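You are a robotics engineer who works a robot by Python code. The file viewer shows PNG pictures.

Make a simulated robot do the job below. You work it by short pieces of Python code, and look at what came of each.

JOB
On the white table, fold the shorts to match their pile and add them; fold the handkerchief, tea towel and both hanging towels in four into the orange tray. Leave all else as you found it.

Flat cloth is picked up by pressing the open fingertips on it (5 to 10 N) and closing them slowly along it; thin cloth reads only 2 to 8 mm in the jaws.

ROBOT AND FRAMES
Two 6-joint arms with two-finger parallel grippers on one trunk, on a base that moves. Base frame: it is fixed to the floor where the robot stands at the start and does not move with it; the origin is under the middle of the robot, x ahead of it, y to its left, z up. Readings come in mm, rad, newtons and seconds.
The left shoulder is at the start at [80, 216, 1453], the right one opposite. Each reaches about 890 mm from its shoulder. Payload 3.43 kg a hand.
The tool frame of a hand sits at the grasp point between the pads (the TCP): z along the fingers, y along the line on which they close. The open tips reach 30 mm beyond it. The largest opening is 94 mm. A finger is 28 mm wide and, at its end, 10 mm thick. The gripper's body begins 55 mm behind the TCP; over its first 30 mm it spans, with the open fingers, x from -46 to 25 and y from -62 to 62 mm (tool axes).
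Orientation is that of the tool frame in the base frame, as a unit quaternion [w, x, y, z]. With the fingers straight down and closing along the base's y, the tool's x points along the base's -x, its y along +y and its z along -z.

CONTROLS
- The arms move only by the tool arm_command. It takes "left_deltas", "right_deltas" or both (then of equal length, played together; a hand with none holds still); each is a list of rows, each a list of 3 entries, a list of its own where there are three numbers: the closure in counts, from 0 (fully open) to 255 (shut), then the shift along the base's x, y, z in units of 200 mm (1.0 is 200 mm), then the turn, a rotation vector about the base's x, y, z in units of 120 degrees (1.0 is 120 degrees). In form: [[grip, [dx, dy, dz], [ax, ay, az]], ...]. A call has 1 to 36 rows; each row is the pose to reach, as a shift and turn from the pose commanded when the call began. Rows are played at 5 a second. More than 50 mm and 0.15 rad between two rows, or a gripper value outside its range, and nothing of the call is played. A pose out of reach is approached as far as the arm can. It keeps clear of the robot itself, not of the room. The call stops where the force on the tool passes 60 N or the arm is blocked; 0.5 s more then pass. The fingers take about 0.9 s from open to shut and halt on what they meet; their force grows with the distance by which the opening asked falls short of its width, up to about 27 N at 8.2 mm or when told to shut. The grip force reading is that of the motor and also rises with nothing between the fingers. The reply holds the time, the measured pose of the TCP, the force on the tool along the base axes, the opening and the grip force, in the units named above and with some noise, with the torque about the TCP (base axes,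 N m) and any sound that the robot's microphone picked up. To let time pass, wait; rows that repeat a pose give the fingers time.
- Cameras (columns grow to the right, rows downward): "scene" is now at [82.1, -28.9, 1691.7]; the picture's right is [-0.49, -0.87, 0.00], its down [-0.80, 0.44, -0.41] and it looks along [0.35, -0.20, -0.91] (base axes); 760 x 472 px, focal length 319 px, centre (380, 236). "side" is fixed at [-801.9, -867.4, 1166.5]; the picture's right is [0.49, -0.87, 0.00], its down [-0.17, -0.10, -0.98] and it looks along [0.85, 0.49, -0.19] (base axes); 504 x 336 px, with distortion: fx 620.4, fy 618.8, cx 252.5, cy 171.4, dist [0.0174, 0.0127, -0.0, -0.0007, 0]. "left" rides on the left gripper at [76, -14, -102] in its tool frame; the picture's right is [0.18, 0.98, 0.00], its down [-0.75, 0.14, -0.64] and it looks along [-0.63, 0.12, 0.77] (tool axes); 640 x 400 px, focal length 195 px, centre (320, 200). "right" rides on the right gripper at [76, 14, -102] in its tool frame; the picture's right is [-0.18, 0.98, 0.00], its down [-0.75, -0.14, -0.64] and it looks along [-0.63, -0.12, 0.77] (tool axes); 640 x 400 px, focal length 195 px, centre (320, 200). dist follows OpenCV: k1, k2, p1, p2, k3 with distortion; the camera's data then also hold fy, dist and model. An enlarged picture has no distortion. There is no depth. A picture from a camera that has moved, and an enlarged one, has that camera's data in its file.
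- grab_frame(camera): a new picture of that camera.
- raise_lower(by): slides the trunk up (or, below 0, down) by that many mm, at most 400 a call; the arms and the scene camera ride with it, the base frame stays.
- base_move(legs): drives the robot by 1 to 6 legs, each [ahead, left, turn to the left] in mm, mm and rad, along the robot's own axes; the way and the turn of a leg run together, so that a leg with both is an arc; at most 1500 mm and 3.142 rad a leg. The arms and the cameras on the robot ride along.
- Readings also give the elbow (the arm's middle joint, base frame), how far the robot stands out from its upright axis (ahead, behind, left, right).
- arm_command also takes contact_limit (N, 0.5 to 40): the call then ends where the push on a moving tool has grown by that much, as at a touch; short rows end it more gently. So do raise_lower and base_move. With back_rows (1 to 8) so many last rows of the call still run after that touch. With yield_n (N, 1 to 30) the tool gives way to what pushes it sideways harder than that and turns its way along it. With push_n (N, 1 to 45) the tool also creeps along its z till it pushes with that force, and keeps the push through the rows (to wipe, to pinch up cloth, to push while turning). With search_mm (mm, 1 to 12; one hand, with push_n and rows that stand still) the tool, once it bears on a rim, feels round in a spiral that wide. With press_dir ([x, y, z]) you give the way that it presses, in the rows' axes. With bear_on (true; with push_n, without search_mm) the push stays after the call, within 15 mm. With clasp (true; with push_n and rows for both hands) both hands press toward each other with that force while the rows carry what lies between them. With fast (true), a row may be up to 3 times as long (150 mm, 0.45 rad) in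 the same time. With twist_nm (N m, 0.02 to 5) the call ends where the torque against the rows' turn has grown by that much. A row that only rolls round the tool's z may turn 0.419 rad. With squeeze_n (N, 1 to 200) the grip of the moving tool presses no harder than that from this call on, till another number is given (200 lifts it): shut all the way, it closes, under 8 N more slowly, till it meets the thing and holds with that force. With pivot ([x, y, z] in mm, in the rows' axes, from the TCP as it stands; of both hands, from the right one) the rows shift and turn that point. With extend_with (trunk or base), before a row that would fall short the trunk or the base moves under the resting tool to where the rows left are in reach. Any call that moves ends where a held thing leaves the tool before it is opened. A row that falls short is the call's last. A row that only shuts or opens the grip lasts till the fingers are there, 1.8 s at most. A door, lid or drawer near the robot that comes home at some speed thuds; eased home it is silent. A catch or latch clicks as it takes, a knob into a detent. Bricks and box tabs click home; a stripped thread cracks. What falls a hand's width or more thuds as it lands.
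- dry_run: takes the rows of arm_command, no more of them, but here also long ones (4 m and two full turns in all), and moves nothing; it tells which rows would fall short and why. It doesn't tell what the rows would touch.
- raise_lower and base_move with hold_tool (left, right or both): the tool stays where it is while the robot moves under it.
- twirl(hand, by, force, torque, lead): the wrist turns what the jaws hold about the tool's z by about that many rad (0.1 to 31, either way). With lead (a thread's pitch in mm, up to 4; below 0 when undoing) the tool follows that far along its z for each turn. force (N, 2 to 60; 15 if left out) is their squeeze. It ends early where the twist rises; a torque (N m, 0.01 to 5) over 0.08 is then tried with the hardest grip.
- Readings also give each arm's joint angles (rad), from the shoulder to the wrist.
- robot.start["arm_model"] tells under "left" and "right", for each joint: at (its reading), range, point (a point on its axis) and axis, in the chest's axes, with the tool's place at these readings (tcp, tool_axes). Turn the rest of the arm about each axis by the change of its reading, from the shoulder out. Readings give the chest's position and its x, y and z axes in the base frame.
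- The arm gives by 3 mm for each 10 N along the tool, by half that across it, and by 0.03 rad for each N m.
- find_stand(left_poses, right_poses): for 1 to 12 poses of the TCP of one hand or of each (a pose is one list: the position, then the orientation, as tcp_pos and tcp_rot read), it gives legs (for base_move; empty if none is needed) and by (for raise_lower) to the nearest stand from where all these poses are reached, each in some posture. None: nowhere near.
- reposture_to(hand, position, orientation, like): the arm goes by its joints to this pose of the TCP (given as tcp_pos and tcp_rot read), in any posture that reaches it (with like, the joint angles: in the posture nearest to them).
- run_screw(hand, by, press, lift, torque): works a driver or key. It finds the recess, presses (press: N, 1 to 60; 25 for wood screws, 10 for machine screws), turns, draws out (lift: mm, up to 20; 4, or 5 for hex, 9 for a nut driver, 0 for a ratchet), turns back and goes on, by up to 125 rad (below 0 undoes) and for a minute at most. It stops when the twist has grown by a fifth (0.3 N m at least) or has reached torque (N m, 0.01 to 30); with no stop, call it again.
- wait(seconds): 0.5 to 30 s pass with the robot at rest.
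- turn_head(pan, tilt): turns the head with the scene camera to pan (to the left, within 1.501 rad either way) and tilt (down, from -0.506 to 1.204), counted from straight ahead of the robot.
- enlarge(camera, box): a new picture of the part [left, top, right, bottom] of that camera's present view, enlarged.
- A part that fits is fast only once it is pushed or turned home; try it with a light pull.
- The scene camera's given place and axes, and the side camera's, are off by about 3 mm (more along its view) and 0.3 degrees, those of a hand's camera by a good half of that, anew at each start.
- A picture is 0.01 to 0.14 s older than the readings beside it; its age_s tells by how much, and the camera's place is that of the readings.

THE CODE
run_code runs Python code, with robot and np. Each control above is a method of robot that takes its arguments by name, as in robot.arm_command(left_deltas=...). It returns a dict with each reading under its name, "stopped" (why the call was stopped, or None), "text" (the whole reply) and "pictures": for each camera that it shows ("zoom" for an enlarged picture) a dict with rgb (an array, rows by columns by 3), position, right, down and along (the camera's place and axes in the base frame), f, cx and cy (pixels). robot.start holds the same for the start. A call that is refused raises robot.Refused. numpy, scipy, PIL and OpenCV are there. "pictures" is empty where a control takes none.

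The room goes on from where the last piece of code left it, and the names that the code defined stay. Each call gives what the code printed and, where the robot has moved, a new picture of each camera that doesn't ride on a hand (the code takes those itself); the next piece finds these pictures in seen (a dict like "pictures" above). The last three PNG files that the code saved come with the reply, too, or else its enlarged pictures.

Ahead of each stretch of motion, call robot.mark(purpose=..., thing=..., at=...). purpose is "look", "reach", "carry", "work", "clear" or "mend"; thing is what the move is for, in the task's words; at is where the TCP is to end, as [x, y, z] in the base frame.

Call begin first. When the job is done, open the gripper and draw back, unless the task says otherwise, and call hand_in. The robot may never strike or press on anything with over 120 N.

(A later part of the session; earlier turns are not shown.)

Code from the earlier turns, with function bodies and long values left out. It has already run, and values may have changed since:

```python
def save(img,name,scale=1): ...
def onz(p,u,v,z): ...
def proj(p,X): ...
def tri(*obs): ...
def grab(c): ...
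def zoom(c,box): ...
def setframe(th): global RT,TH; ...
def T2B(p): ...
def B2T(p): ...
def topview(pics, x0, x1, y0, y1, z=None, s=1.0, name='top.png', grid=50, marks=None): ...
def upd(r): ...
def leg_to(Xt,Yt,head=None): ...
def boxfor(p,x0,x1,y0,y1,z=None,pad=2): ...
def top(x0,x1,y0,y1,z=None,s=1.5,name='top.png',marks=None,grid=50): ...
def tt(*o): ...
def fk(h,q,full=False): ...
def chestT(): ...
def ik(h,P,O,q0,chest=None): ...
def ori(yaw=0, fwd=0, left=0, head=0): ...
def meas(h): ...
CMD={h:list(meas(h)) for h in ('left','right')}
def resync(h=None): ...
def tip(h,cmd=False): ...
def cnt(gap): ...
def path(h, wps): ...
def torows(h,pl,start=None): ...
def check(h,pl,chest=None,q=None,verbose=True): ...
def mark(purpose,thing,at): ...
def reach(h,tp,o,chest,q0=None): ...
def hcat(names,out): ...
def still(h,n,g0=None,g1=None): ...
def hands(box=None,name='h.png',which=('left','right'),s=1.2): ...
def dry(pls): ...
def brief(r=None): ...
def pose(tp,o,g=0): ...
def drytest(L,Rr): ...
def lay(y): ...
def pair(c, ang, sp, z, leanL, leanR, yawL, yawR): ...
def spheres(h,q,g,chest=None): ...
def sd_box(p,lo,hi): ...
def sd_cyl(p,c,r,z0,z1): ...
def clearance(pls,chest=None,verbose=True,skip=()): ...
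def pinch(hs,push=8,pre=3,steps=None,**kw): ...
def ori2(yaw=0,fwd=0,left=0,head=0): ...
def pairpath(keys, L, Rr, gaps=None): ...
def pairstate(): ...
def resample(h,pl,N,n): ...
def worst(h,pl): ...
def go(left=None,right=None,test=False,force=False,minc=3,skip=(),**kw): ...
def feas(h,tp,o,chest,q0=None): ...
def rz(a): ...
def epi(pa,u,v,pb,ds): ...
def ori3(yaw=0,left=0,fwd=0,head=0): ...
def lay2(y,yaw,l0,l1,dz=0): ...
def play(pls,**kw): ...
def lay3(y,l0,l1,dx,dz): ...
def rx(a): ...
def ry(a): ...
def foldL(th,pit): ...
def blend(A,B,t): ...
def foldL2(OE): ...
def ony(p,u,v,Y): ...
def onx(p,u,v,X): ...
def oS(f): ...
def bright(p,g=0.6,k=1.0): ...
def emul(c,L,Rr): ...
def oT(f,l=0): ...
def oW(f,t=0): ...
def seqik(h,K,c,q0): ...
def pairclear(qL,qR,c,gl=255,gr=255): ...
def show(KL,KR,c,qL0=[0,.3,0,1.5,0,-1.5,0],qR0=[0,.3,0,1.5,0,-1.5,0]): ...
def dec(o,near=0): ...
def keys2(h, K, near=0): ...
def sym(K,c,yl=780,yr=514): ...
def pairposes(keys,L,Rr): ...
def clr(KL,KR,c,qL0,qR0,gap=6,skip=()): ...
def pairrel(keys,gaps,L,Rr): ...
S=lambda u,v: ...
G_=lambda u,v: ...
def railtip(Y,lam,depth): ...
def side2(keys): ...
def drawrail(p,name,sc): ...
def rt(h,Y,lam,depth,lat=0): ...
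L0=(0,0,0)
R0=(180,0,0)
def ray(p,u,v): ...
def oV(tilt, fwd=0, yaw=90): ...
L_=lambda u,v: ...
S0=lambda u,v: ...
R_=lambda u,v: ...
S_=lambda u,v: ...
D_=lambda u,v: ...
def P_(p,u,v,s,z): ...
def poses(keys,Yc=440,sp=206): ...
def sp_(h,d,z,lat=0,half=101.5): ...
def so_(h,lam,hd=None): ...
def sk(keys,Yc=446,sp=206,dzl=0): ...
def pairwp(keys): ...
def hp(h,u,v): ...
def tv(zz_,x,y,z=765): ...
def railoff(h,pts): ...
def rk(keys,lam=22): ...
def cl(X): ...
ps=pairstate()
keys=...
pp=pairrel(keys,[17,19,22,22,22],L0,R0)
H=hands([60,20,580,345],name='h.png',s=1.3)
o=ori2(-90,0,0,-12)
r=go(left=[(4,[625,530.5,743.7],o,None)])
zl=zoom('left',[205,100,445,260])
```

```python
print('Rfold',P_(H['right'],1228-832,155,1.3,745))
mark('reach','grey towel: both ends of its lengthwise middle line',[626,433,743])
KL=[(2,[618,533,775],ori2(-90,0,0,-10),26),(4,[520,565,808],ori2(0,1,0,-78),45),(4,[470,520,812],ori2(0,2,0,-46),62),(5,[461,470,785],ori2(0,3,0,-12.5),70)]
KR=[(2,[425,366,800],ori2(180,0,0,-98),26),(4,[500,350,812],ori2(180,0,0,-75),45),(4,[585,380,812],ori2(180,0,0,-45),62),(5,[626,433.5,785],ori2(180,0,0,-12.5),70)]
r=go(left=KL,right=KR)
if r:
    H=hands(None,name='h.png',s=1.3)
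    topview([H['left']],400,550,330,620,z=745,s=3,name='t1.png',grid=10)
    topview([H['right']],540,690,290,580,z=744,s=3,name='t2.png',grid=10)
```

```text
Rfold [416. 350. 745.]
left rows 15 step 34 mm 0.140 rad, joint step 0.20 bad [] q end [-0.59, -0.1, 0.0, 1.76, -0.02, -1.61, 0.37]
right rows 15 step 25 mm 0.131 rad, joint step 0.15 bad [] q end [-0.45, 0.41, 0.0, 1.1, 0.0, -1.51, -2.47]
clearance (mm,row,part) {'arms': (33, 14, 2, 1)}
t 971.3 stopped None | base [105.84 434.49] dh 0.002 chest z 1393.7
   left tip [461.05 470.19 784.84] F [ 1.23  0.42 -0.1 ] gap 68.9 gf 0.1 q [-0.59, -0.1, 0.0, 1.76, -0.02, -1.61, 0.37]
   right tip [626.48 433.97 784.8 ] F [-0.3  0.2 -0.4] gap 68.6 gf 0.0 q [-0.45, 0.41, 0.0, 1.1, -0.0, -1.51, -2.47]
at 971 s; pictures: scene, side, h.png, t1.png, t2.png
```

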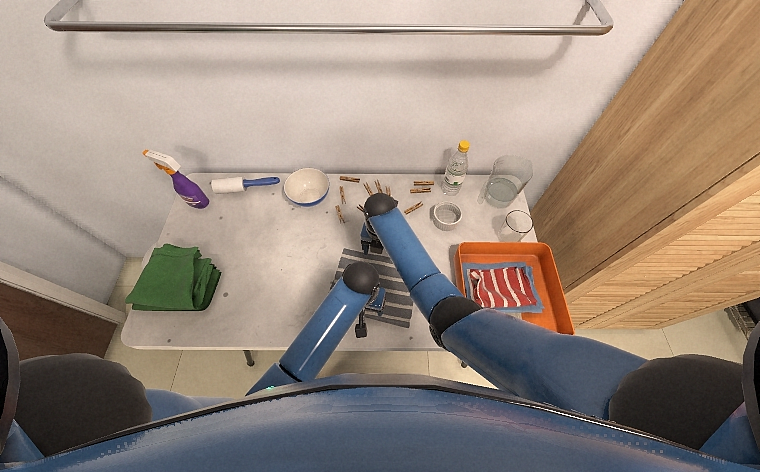

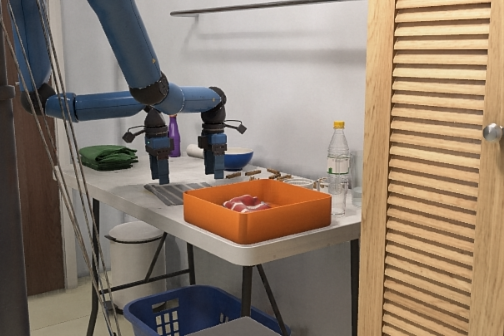

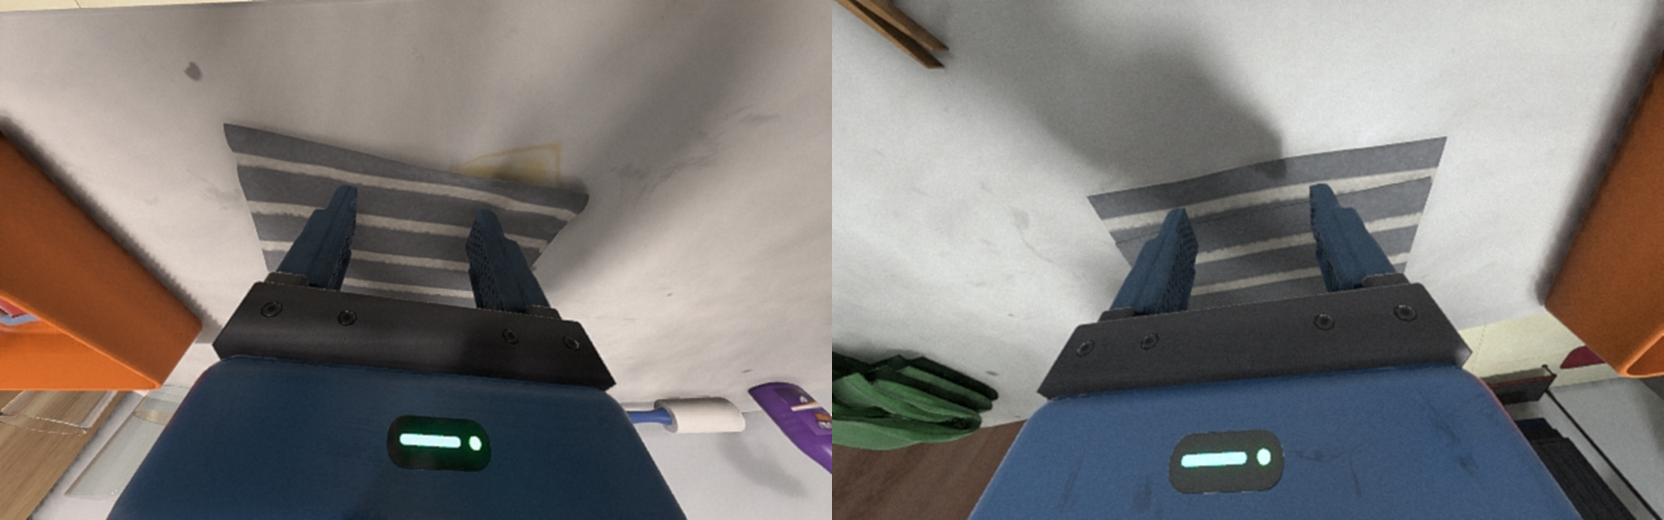

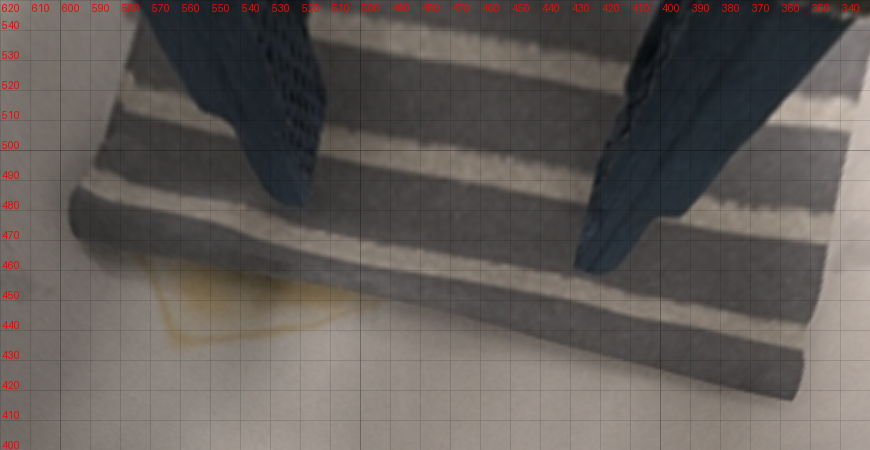

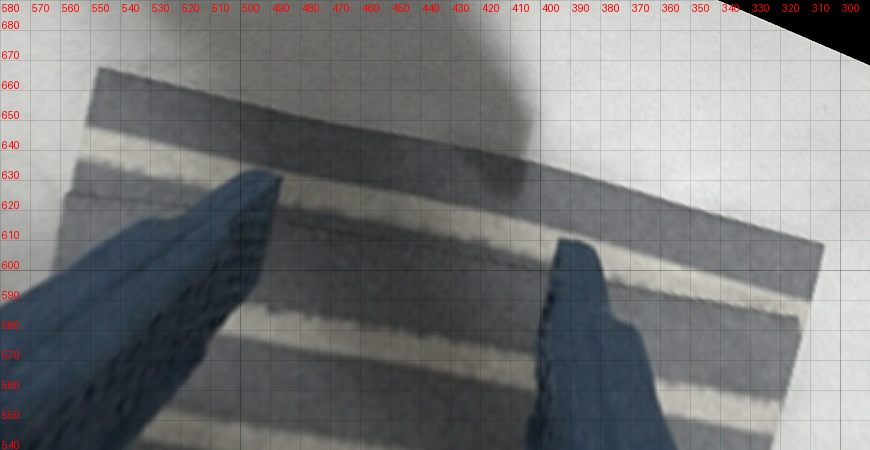

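```python
oL=ori2(0,3,0,-13.5); oR=ori2(180,0,0,-13.5)
r=go(left=[(4,[460.5,471.3,746],oL,70)],right=[(4,[627.5,429,744.5],oR,70)])
r=pinch(['left','right'],push=8,pre=3,steps=[55,40,26],press_dir=[0,0,-1])
H=hands([220,90,420,250],name='h.png',s=1.3)
zz=top(400,720,270,620,s=2.2,name='top.png')
```

```text
left rows 4 step 10 mm 0.004 rad, joint step 0.03 bad [] q end [-0.59, -0.09, 0.0, 1.63, -0.02, -1.48, 0.35]
right rows 4 step 10 mm 0.004 rad, joint step 0.05 bad [] q end [-0.44, 0.44, 0.0, 0.92, 0.0, -1.36, -2.47]
clearance (mm,row,part) {'arms': (35, 0, 2, 1)}
t 972.6 stopped None | base [105.84 434.49] dh 0.002 chest z 1393.7
   left tip [460.42 470.88 746.14] F [ 1.06 -0.96  0.4 ] gap 68.9 gf 0.0 q [-0.59, -0.09, 0.0, 1.63, -0.02, -1.49, 0.35]
   right tip [627.13 428.09 745.  ] F [ 0.28 -0.64 -2.  ] gap 68.6 gf 0.0 q [-0.44, 0.44, 0.0, 0.93, -0.0, -1.36, -2.46]
t 980.9 stopped None | base [105.84 434.49] dh 0.002 chest z 1393.7
   left tip [460.74 470.79 742.35] F [0.88 1.25 8.2 ] gap 8.9 gf 3.3 q [-0.58, -0.09, 0.0, 1.61, -0.02, -1.47, 0.35]
   right tip [628.2  429.16 741.4 ] F [-1.84  0.74  8.1 ] gap 7.0 gf 3.4 q [-0.44, 0.45, 0.0, 0.89, 0.0, -1.34, -2.47]
at 981 s; pictures: scene, side, h.png, top.png
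```

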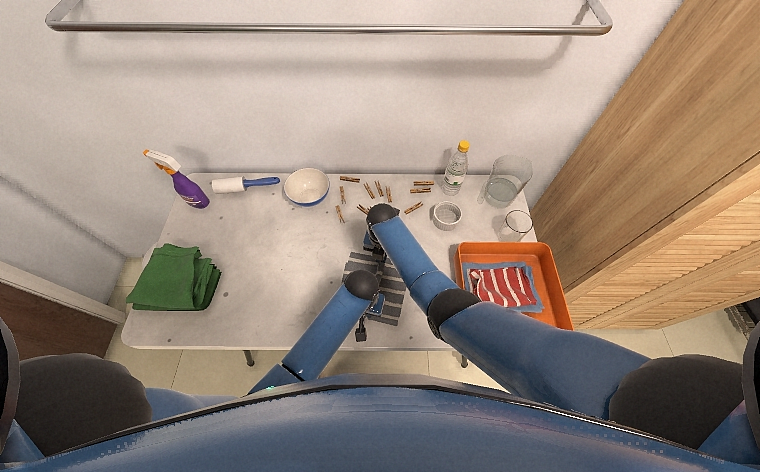

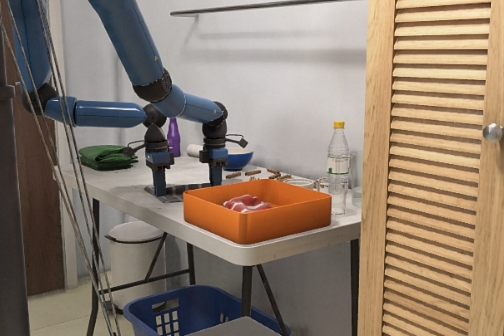

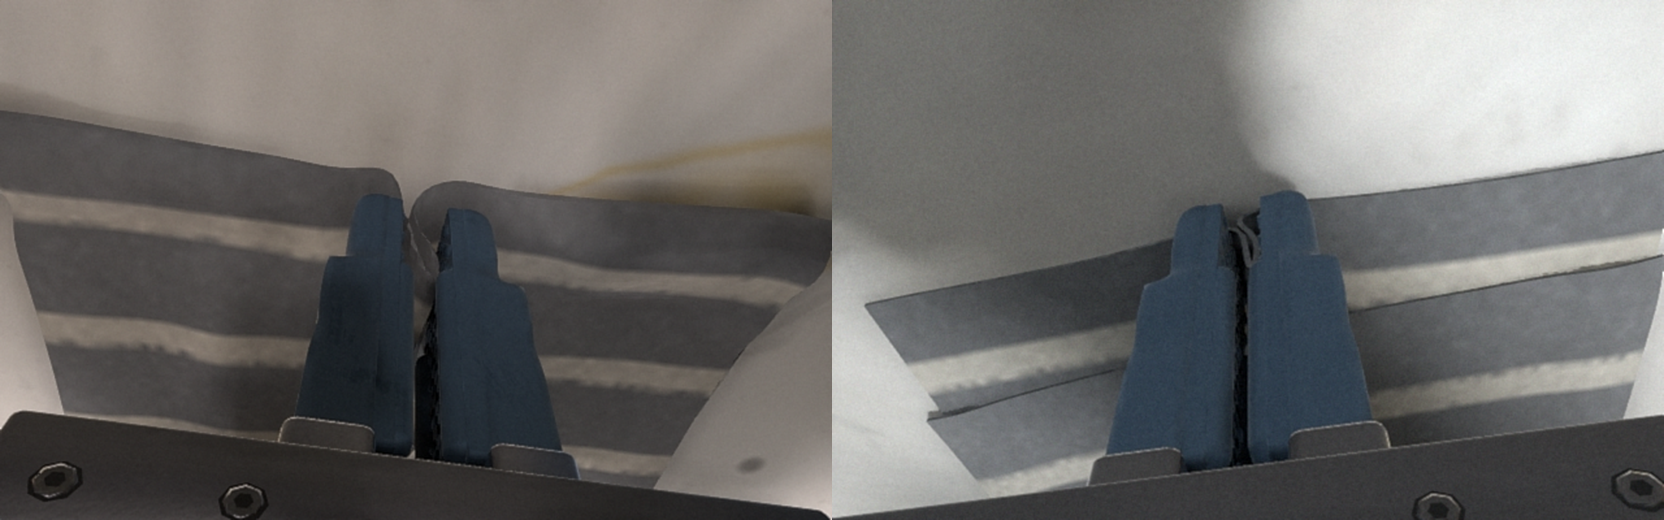

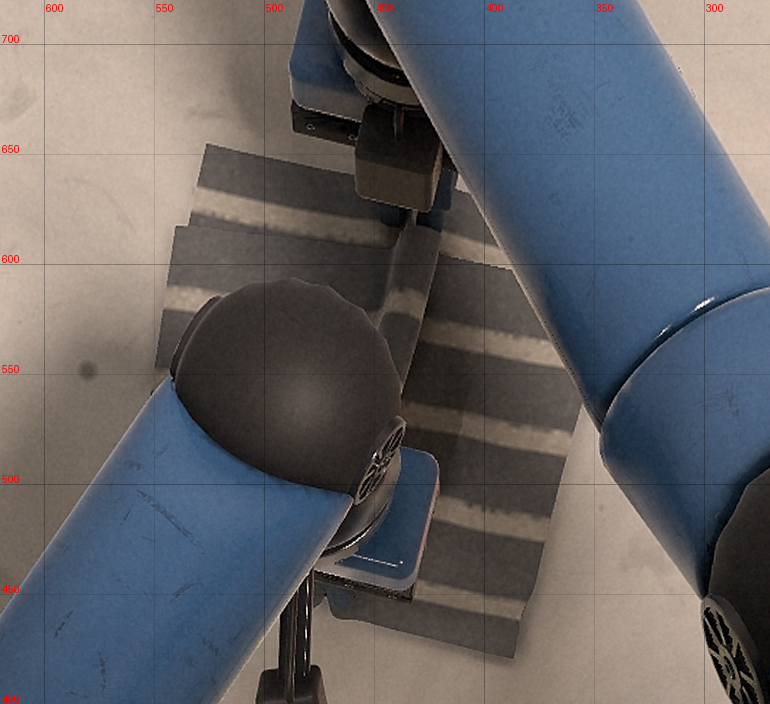

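```python
print(r['text'])
r=play({h:[(CMD[h][0]+np.array([0,0,dz]),CMD[h][1],255) for dz in (2,4,5)] for h in ('left','right')}); brief(r)
```

```text
time_s: 980.9
left_tcp_pos: [607.6, 252.3, 772.3]
left_tcp_rot: [0.026, 0.317, 0.948, -0.009]
left_force: [1.3, 0.8, 8.2]
left_mean force: [1.48, 0.33, 7.63]
left_torque: [0.11, 0.21, -0.06]
left_finger_gap: 8.9
left_finger_force: 3.3
left_joint angles: [-0.585, -0.089, 0.0, 1.609, -0.017, -1.471, 0.346]
left_elbow: [427.0, 522.0, 1030.0]
right_tcp_pos: [746.2, 147.1, 771.4]
right_tcp_rot: [-0.001, 0.949, -0.315, 0.004]
right_force: [-1.4, 1.4, 8.1]
right_mean force: [-1.53, 0.74, 7.74]
right_torque: [0.01, -0.25, -0.03]
right_finger_gap: 7.0
right_finger_force: 3.4
right_joint angles: [-0.44, 0.449, 0.0, 0.894, 0.0, -1.337, -2.466]
right_elbow: [445.0, 136.0, 1084.0]
left joints allow a turn about the tool's z of: [3.316, -2.618]
right joints allow a turn about the tool's z of: [5.411, -0.524]
trunk travel left (down, up): [-726.0, 114.0]
robot x, y, heading: [268.4, 357.7, -0.403]
stands out: [620.0, 380.0, 360.0, 350.0]
chest position: [264.2, 360.0, 1393.7]
chest axes: [[0.9188, -0.3946, 0.0012], [0.3946, 0.9188, -0.0001], [-0.001, 0.0006, 1.0]]
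head pan, tilt: [0.0, 1.052]
t 981.9 stopped None | base [105.88 434.4 ] dh 0.002 chest z 1393.6
   left tip [460.65 471.16 744.94] F [ 0.24  0.21 -0.8 ] gap 3.6 gf 19.1 q [-0.58, -0.09, 0.0, 1.62, -0.02, -1.48, 0.34]
   right tip [626.97 427.57 742.5 ] F [-1.63  0.5   0.3 ] gap 2.6 gf 24.7 q [-0.44, 0.44, 0.0, 0.92, 0.0, -1.35, -2.47]
at 982 s; pictures: scene, side
```

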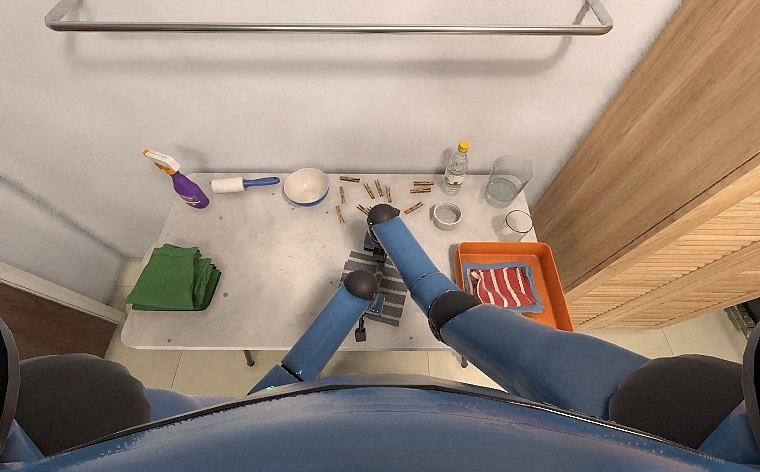

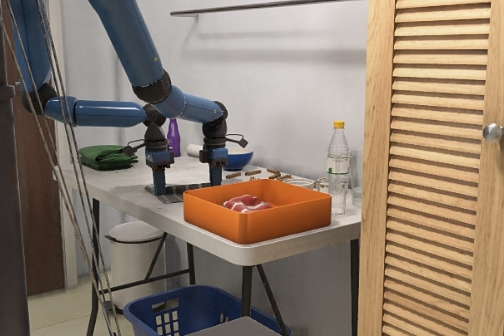

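```python
mark('work','grey towel: lift the middle line to fold it in four',[627,428,860])
r=go(left=[(3,[460.7,471,768],oL,None),(3,[460.7,471,805],oL,None)],right=[(3,[627.2,428,768],oR,None),(3,[627.2,428,805],oR,None)])
H=hands([180,70,460,270],name='h.png',s=1.3)
sd=zoom('side',[135,140,245,215]); save(sd,'sd.png',1.8)
```

```text
left rows 6 step 14 mm 0.002 rad, joint step 0.04 bad [] q end [-0.59, -0.1, 0.0, 1.82, -0.02, -1.67, 0.35]
right rows 6 step 14 mm 0.002 rad, joint step 0.05 bad [] q end [-0.44, 0.39, 0.0, 1.19, 0.0, -1.58, -2.47]
clearance (mm,row,part) {'arms': (36, 5, 2, 1)}
t 983.6 stopped None | base [105.84 434.49] dh 0.002 chest z 1393.7
   left tip [460.   470.89 804.84] F [ 0.58 -0.84 -4.2 ] gap 3.6 gf 18.9 q [-0.59, -0.1, 0.0, 1.82, -0.02, -1.67, 0.35]
   right tip [627.5  428.73 805.7 ] F [ 1.52  0.76 -1.2 ] gap 2.6 gf 24.2 q [-0.44, 0.4, 0.0, 1.18, -0.0, -1.59, -2.46]
at 984 s; pictures: scene, side, h.png, sd.png
```

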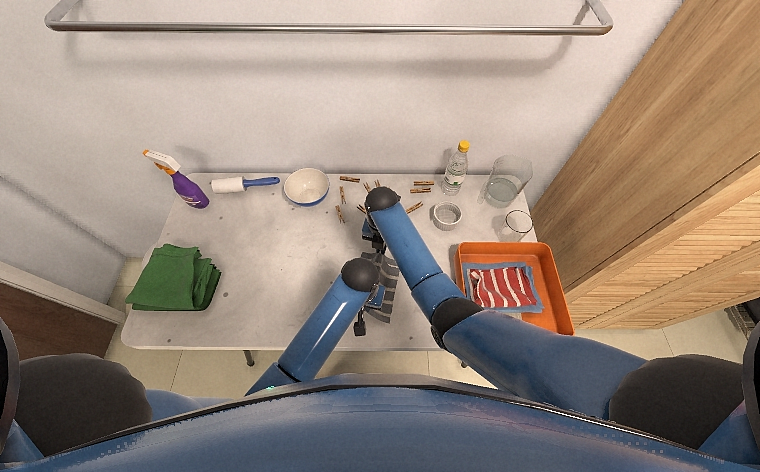

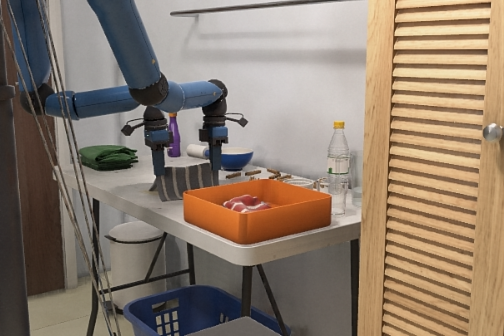

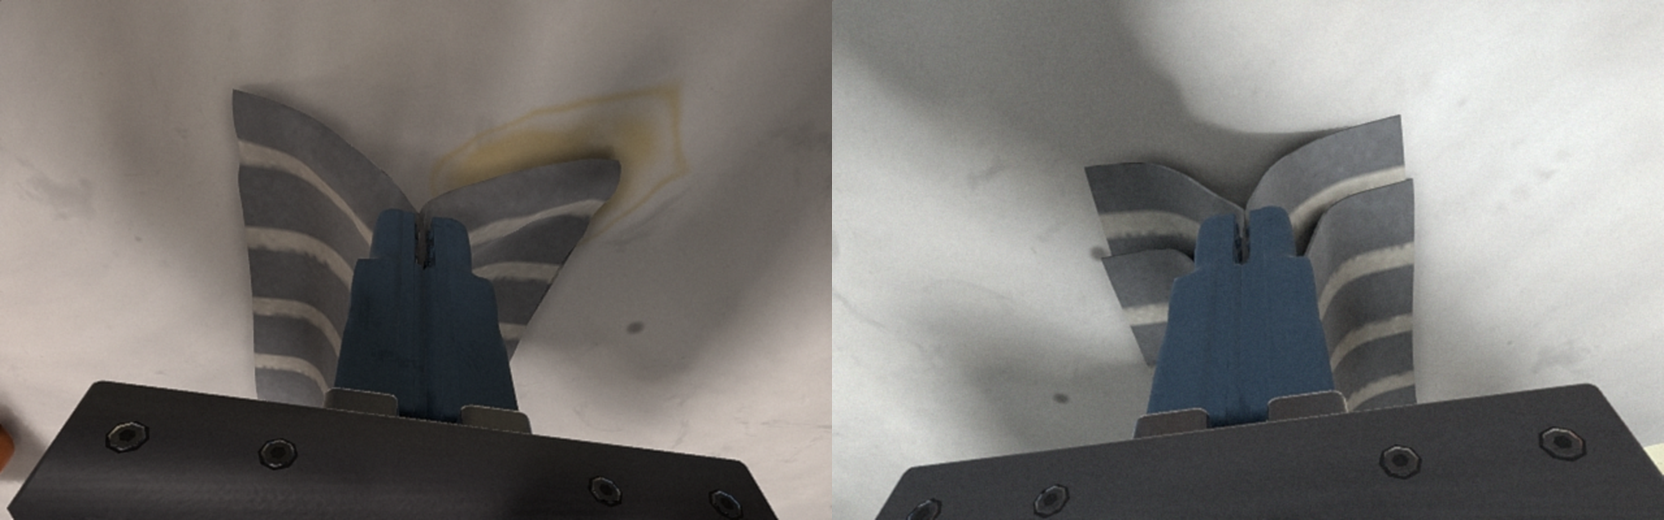

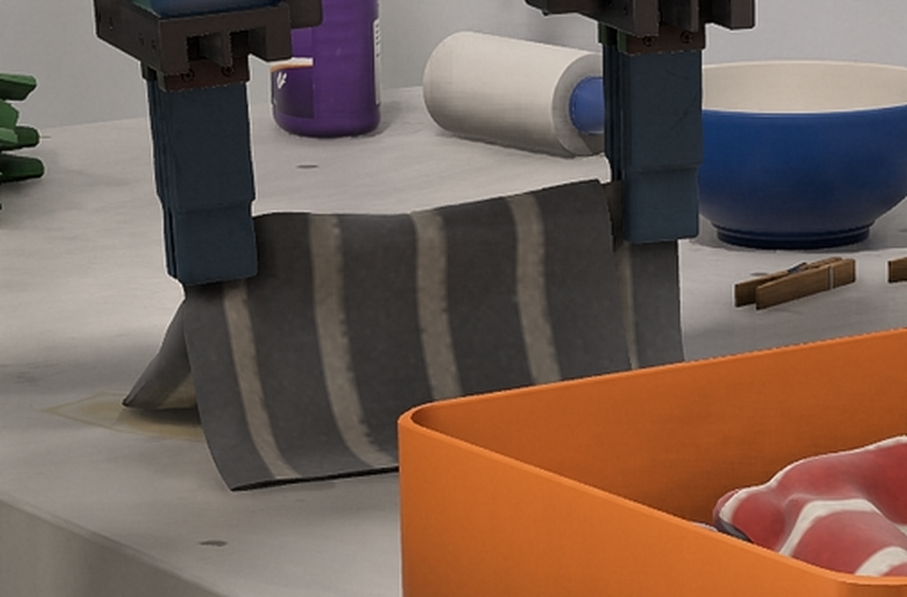

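```python
mark('carry','grey towel: to the orange tray',[560,-5,960])
ps=pairstate(); print(np.round(ps,1)); SP=171.8
KL,KR=pairwp([(3,544,449.5,858,165,SP,0,3,0,None),(4,546,438,900,147,SP,6,2,0,None),(5,553,378,942,116,SP,15,1,0,None),(5,562,296,960,90,SP,22,0,0,None)])
r=go(left=KL,right=KR)
if r:
    r=upd(robot.base_move(legs=[leg_to(102,218)])); resync(); brief(r)
    H=hands(None,name='h.png',s=1.3)
    sd=zoom('side',[180,110,340,230]); save(sd,'sd.png',1.8)
    zz=top(340,720,-90,240,z=780,s=2.0,name='top.png')
```

```text
[  0.  543.7 449.8 805.7 165.9 172.7]
left rows 17 step 20 mm 0.112 rad, joint step 0.11 bad [] q end [-0.74, 0.19, 0.0, 1.92, -0.26, -1.82, -0.93]
right rows 17 step 23 mm 0.113 rad, joint step 0.09 bad [] q end [0.03, -0.08, 0.0, 2.25, 0.01, -1.79, -1.6]
clearance (mm,row,part) {'arms': (35, 0, 2, 1)}
t 987.6 stopped None | base [105.84 434.49] dh 0.002 chest z 1393.7
   left tip [562.53 382.26 959.65] F [ 1.65 -0.05 -1.1 ] gap 3.6 gf 19.4 q [-0.74, 0.19, 0.0, 1.92, -0.27, -1.82, -0.93]
   right tip [562.15 210.41 959.51] F [-0.1  0.5 -1. ] gap 2.6 gf 24.0 q [0.03, -0.08, 0.0, 2.25, 0.01, -1.78, -1.6]
t 990.1 stopped None | base [102.78 218.43] dh -0.002 chest z 1393.7
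   left tip [558.26 162.55 959.67] F [ 0.25 -1.09  0.8 ] gap 3.6 gf 19.4 q [-0.74, 0.2, 0.0, 1.92, -0.27, -1.82, -0.93]
   right tip [557.36  -9.45 959.52] F [ 1.29  1.31 -0.4 ] gap 2.6 gf 24.7 q [0.03, -0.08, 0.0, 2.25, 0.01, -1.78, -1.6]
at 990 s; pictures: scene, side, h.png, sd.png, top.png
```

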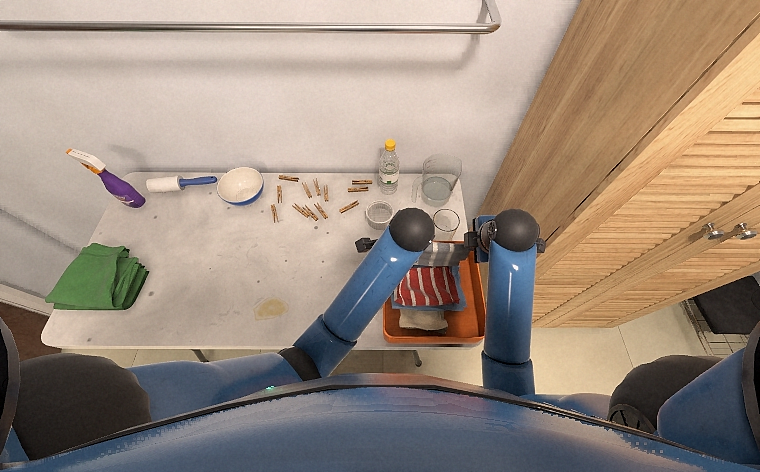

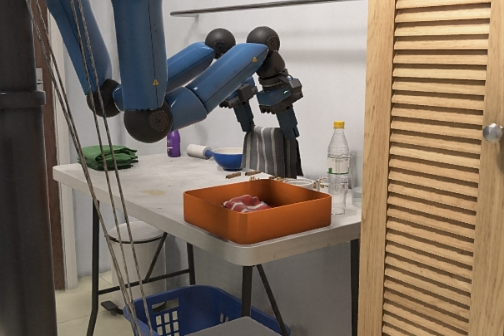

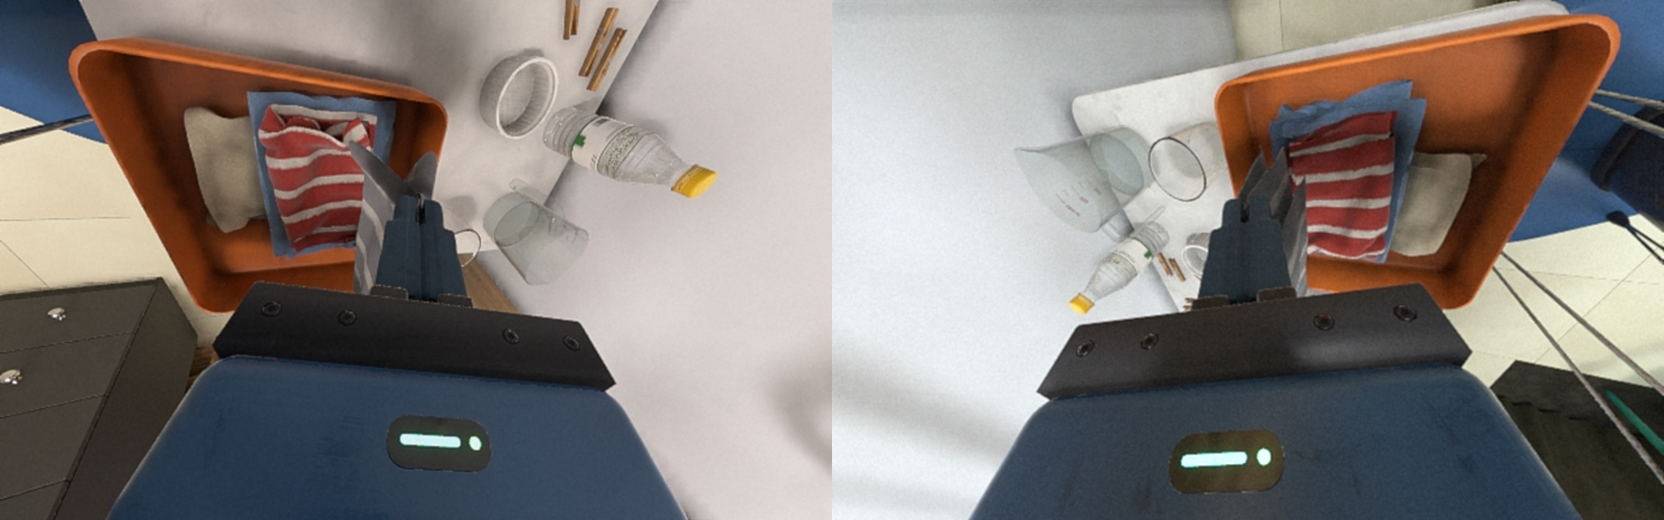

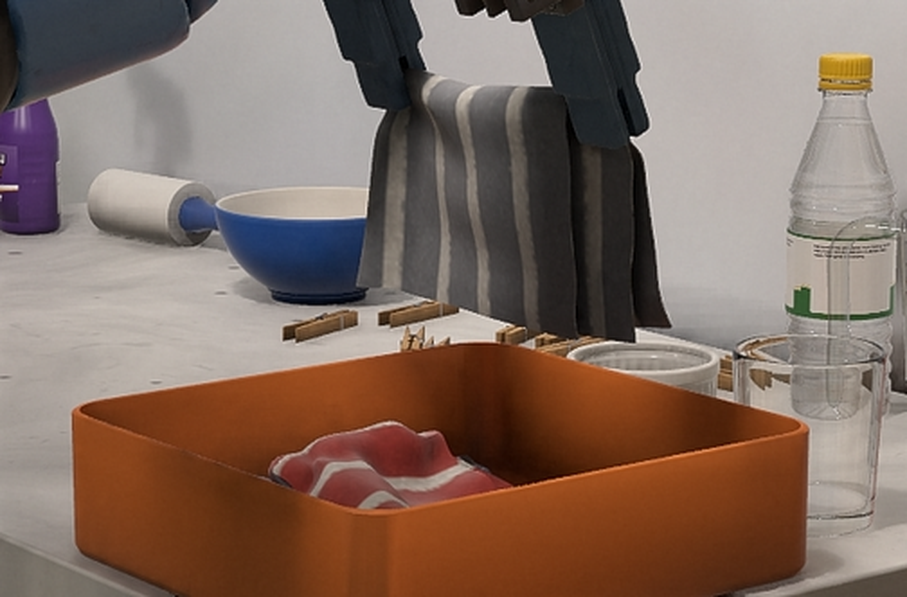

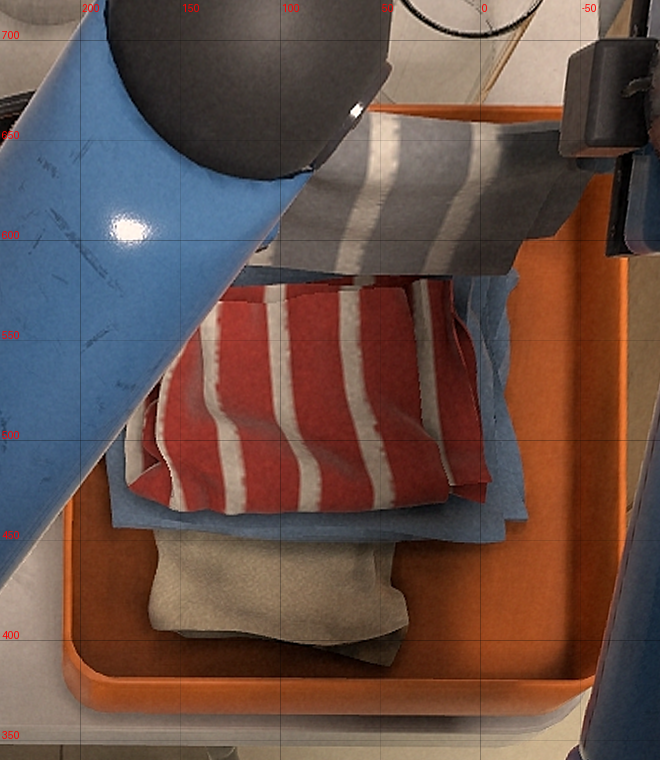

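```python
def tv2(x,y): return tv(zz,x,y,780)
print('red stripe near end',tt(hp('left',272,189),tv2(464,87)))
print('red bump',tt((sd,388/1.8,422/1.8),hp('left',312,127)))
mark('carry','grey towel: lay it in the orange tray',[498,-6,808])
ps=pairstate()
pp=pairpath([ps+[22],(4,602,79,917,90,SP,18),(3,626,80,869,90,SP,20),(2,607,80,856,90,SP,26),(3,574,80,843,90,SP,33),(3,536,80,827,90,SP,38),(3,498,80,808,90,SP,40)],L0,R0)
r=go(left=pp['left'],right=pp['right'])
if r:
    H=hands([130,50,510,290],name='h.png',s=1.3)
    zz=top(400,680,-70,230,z=785,s=2.5,name='top.png')
    sd=zoom('side',[180,150,340,250]); save(sd,'sd.png',1.8)
```

```text
red stripe near end (array([468.63,  84.97, 763.51]), [0.6, 0.6])
red bump (array([527.5 , 154.45, 790.24]), [15.4, 15.4])
left rows 18 step 21 mm 0.059 rad, joint step 0.07 bad [] q end [-1.01, -0.11, 0.0, 1.66, -0.62, -1.21, -0.44]
right rows 18 step 21 mm 0.059 rad, joint step 0.09 bad [] q end [0.04, -0.51, 0.0, 1.97, 0.04, -0.77, -1.63]
clearance (mm,row,part) {'arms': (78, 17, 3, 3)}
t 994.5 stopped None | base [102.89 218.69] dh -0.002 chest z 1393.7
   left tip [498.25 166.7  808.16] F [ 3.32 -0.64  0.7 ] gap 3.6 gf 19.8 q [-1.0, -0.11, 0.0, 1.67, -0.62, -1.21, -0.44]
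   right tip [497.72  -5.09 807.89] F [ 2.14 -0.93 -1.9 ] gap 2.6 gf 23.8 q [0.03, -0.5, 0.0, 1.97, 0.03, -0.77, -1.62]
at 995 s; pictures: scene, side, h.png, top.png, sd.png
```

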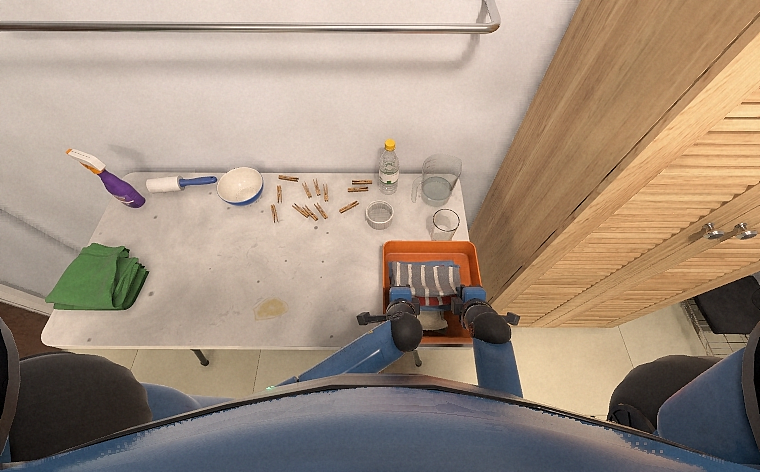

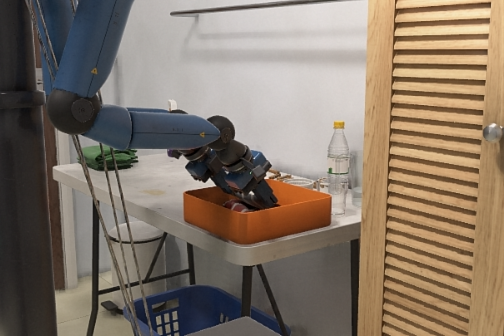

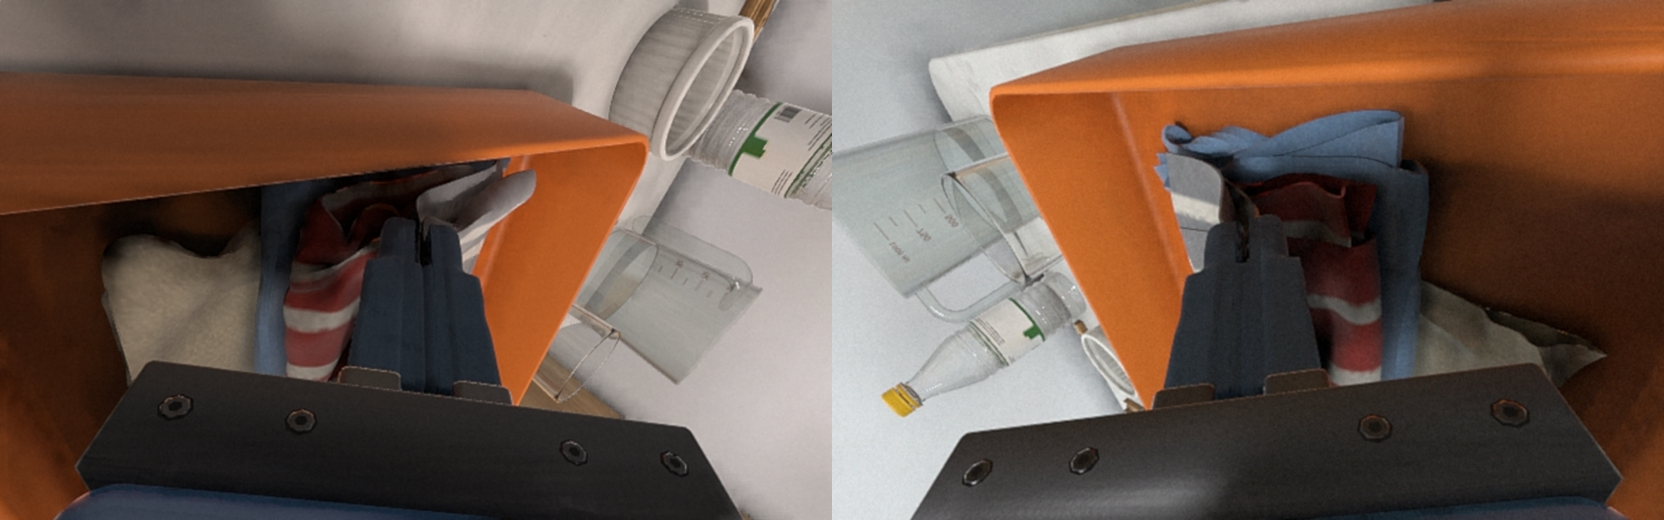

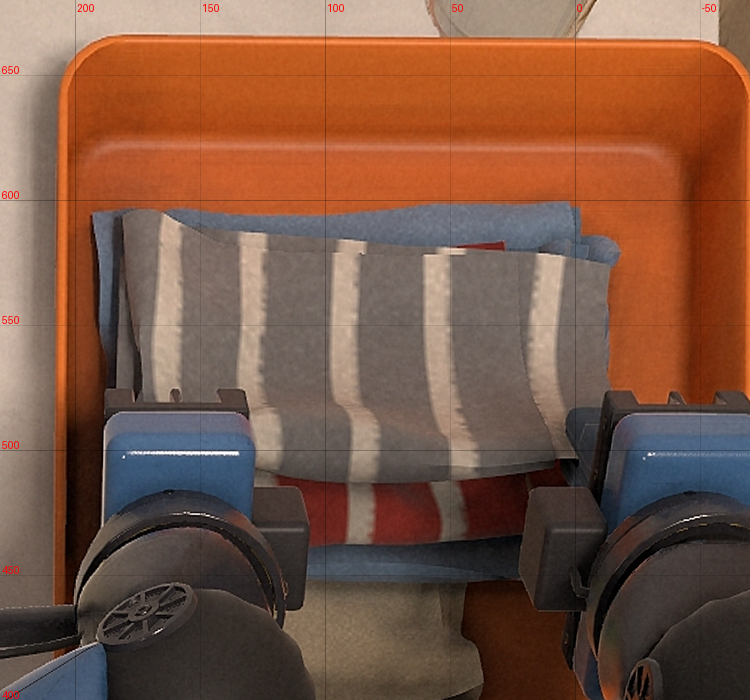

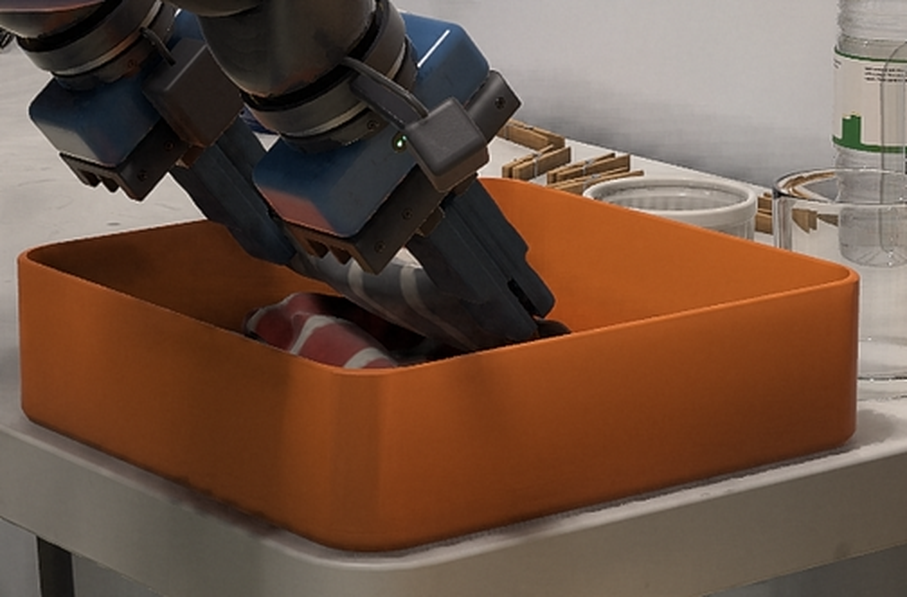

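```python
ps=pairstate()
pp=pairpath([ps+[40],(2,494,80,797,90,SP,40)],(0,0,2),(180,0,-2))
r=go(left=pp['left'],right=pp['right'])
mark('clear','grey towel: let go in the tray',[450,-20,930])
ps=pairstate(); ps[3]=797
keys=[ps+[40],(2,491,80,796,90,SP,37),(2,484,80,794,90,SP,29),(2,468,80,793,90,SP,18),(2,449,80,795,90,SP,6),(2,445,80,826,90,SP,2),(4,450,110,930,90,215,10)]
pp=pairrel(keys,[16,19,22,22,28,50],(0,0,2),(180,0,-2))
r=go(left=pp['left'][:3],right=pp['right'][:3])
if r and min(r['left_finger_gap'],r['right_finger_gap'])>12:
    r=go(left=pp['left'][3:],right=pp['right'][3:])
H=hands([130,50,510,290],name='h.png',s=1.3)
zz=top(380,680,-70,230,z=785,s=2.5,name='top.png')
sd=zoom('side',[180,150,340,250]); save(sd,'sd.png',1.8)
```

```text
left rows 2 step 6 mm 0.003 rad, joint step 0.02 bad [] q end [-1.02, -0.11, 0.0, 1.64, -0.63, -1.19, -0.41]
right rows 2 step 8 mm 0.002 rad, joint step 0.03 bad [] q end [0.05, -0.51, 0.0, 1.93, 0.05, -0.72, -1.64]
clearance (mm,row,part) {'arms': (78, 1, 3, 3), 'l:tray': (19, 1, 3), 'r:tray': (15, 1, 3)}
t 996.0 stopped None | base [102.89 218.69] dh -0.002 chest z 1393.7
   left tip [493.85 165.03 798.56] F [1.89 0.16 2.  ] gap 3.6 gf 20.1 q [-1.02, -0.11, 0.0, 1.64, -0.63, -1.19, -0.41]
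   right tip [494.03  -6.13 795.39] F [-0.87 -1.02 -0.1 ] gap 2.6 gf 24.3 q [0.04, -0.51, 0.0, 1.93, 0.04, -0.73, -1.63]
left rows 3 step 1 mm 0.059 rad, joint step 0.07 bad [] q end [-0.98, -0.09, 0.0, 1.66, -0.5, -1.26, -0.51]
right rows 3 step 1 mm 0.059 rad, joint step 0.09 bad [] q end [0.04, -0.48, 0.0, 1.95, 0.03, -0.89, -1.63]
clearance (mm,row,part) {'arms': (78, 2, 3, 3), 'l:tray': (20, 0, 3), 'r:tray': (16, 0, 3)}
t 997.2 stopped None | base [102.89 218.69] dh -0.002 chest z 1393.7
   left tip [488.87 165.29 797.  ] F [0.38 0.38 0.1 ] gap 17.0 gf 0.0 q [-0.98, -0.09, 0.0, 1.66, -0.5, -1.26, -0.51]
   right tip [488.59  -5.35 792.8 ] F [-0.04 -0.67 -0.1 ] gap 17.5 gf 0.0 q [0.04, -0.48, 0.0, 1.95, 0.03, -0.89, -1.62]
left rows 11 step 37 mm 0.117 rad, joint step 0.13 bad [] q end [-0.75, -0.03, 0.0, 2.15, -0.13, -1.98, -0.88]
right rows 11 step 31 mm 0.117 rad, joint step 0.15 bad [] q end [-0.0, -0.28, 0.0, 2.36, -0.0, -1.91, -1.57]
clearance (mm,row,part) {'arms': (78, 6, 3, 3)}
t 1000.3 stopped None | base [102.76 218.75] dh -0.002 chest z 1393.7
   left tip [449.27 218.48 932.63] F [ 0.08 -0.95 -0.8 ] gap 50.2 gf 0.0 q [-0.75, -0.04, 0.0, 2.15, -0.13, -2.0, -0.88]
   right tip [449.83   1.96 927.64] F [-2.21 -0.18  0.1 ] gap 49.7 gf 0.0 q [-0.01, -0.28, 0.0, 2.36, -0.01, -1.92, -1.57]
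at 1000 s; pictures: scene, side, h.png, top.png, sd.png
```

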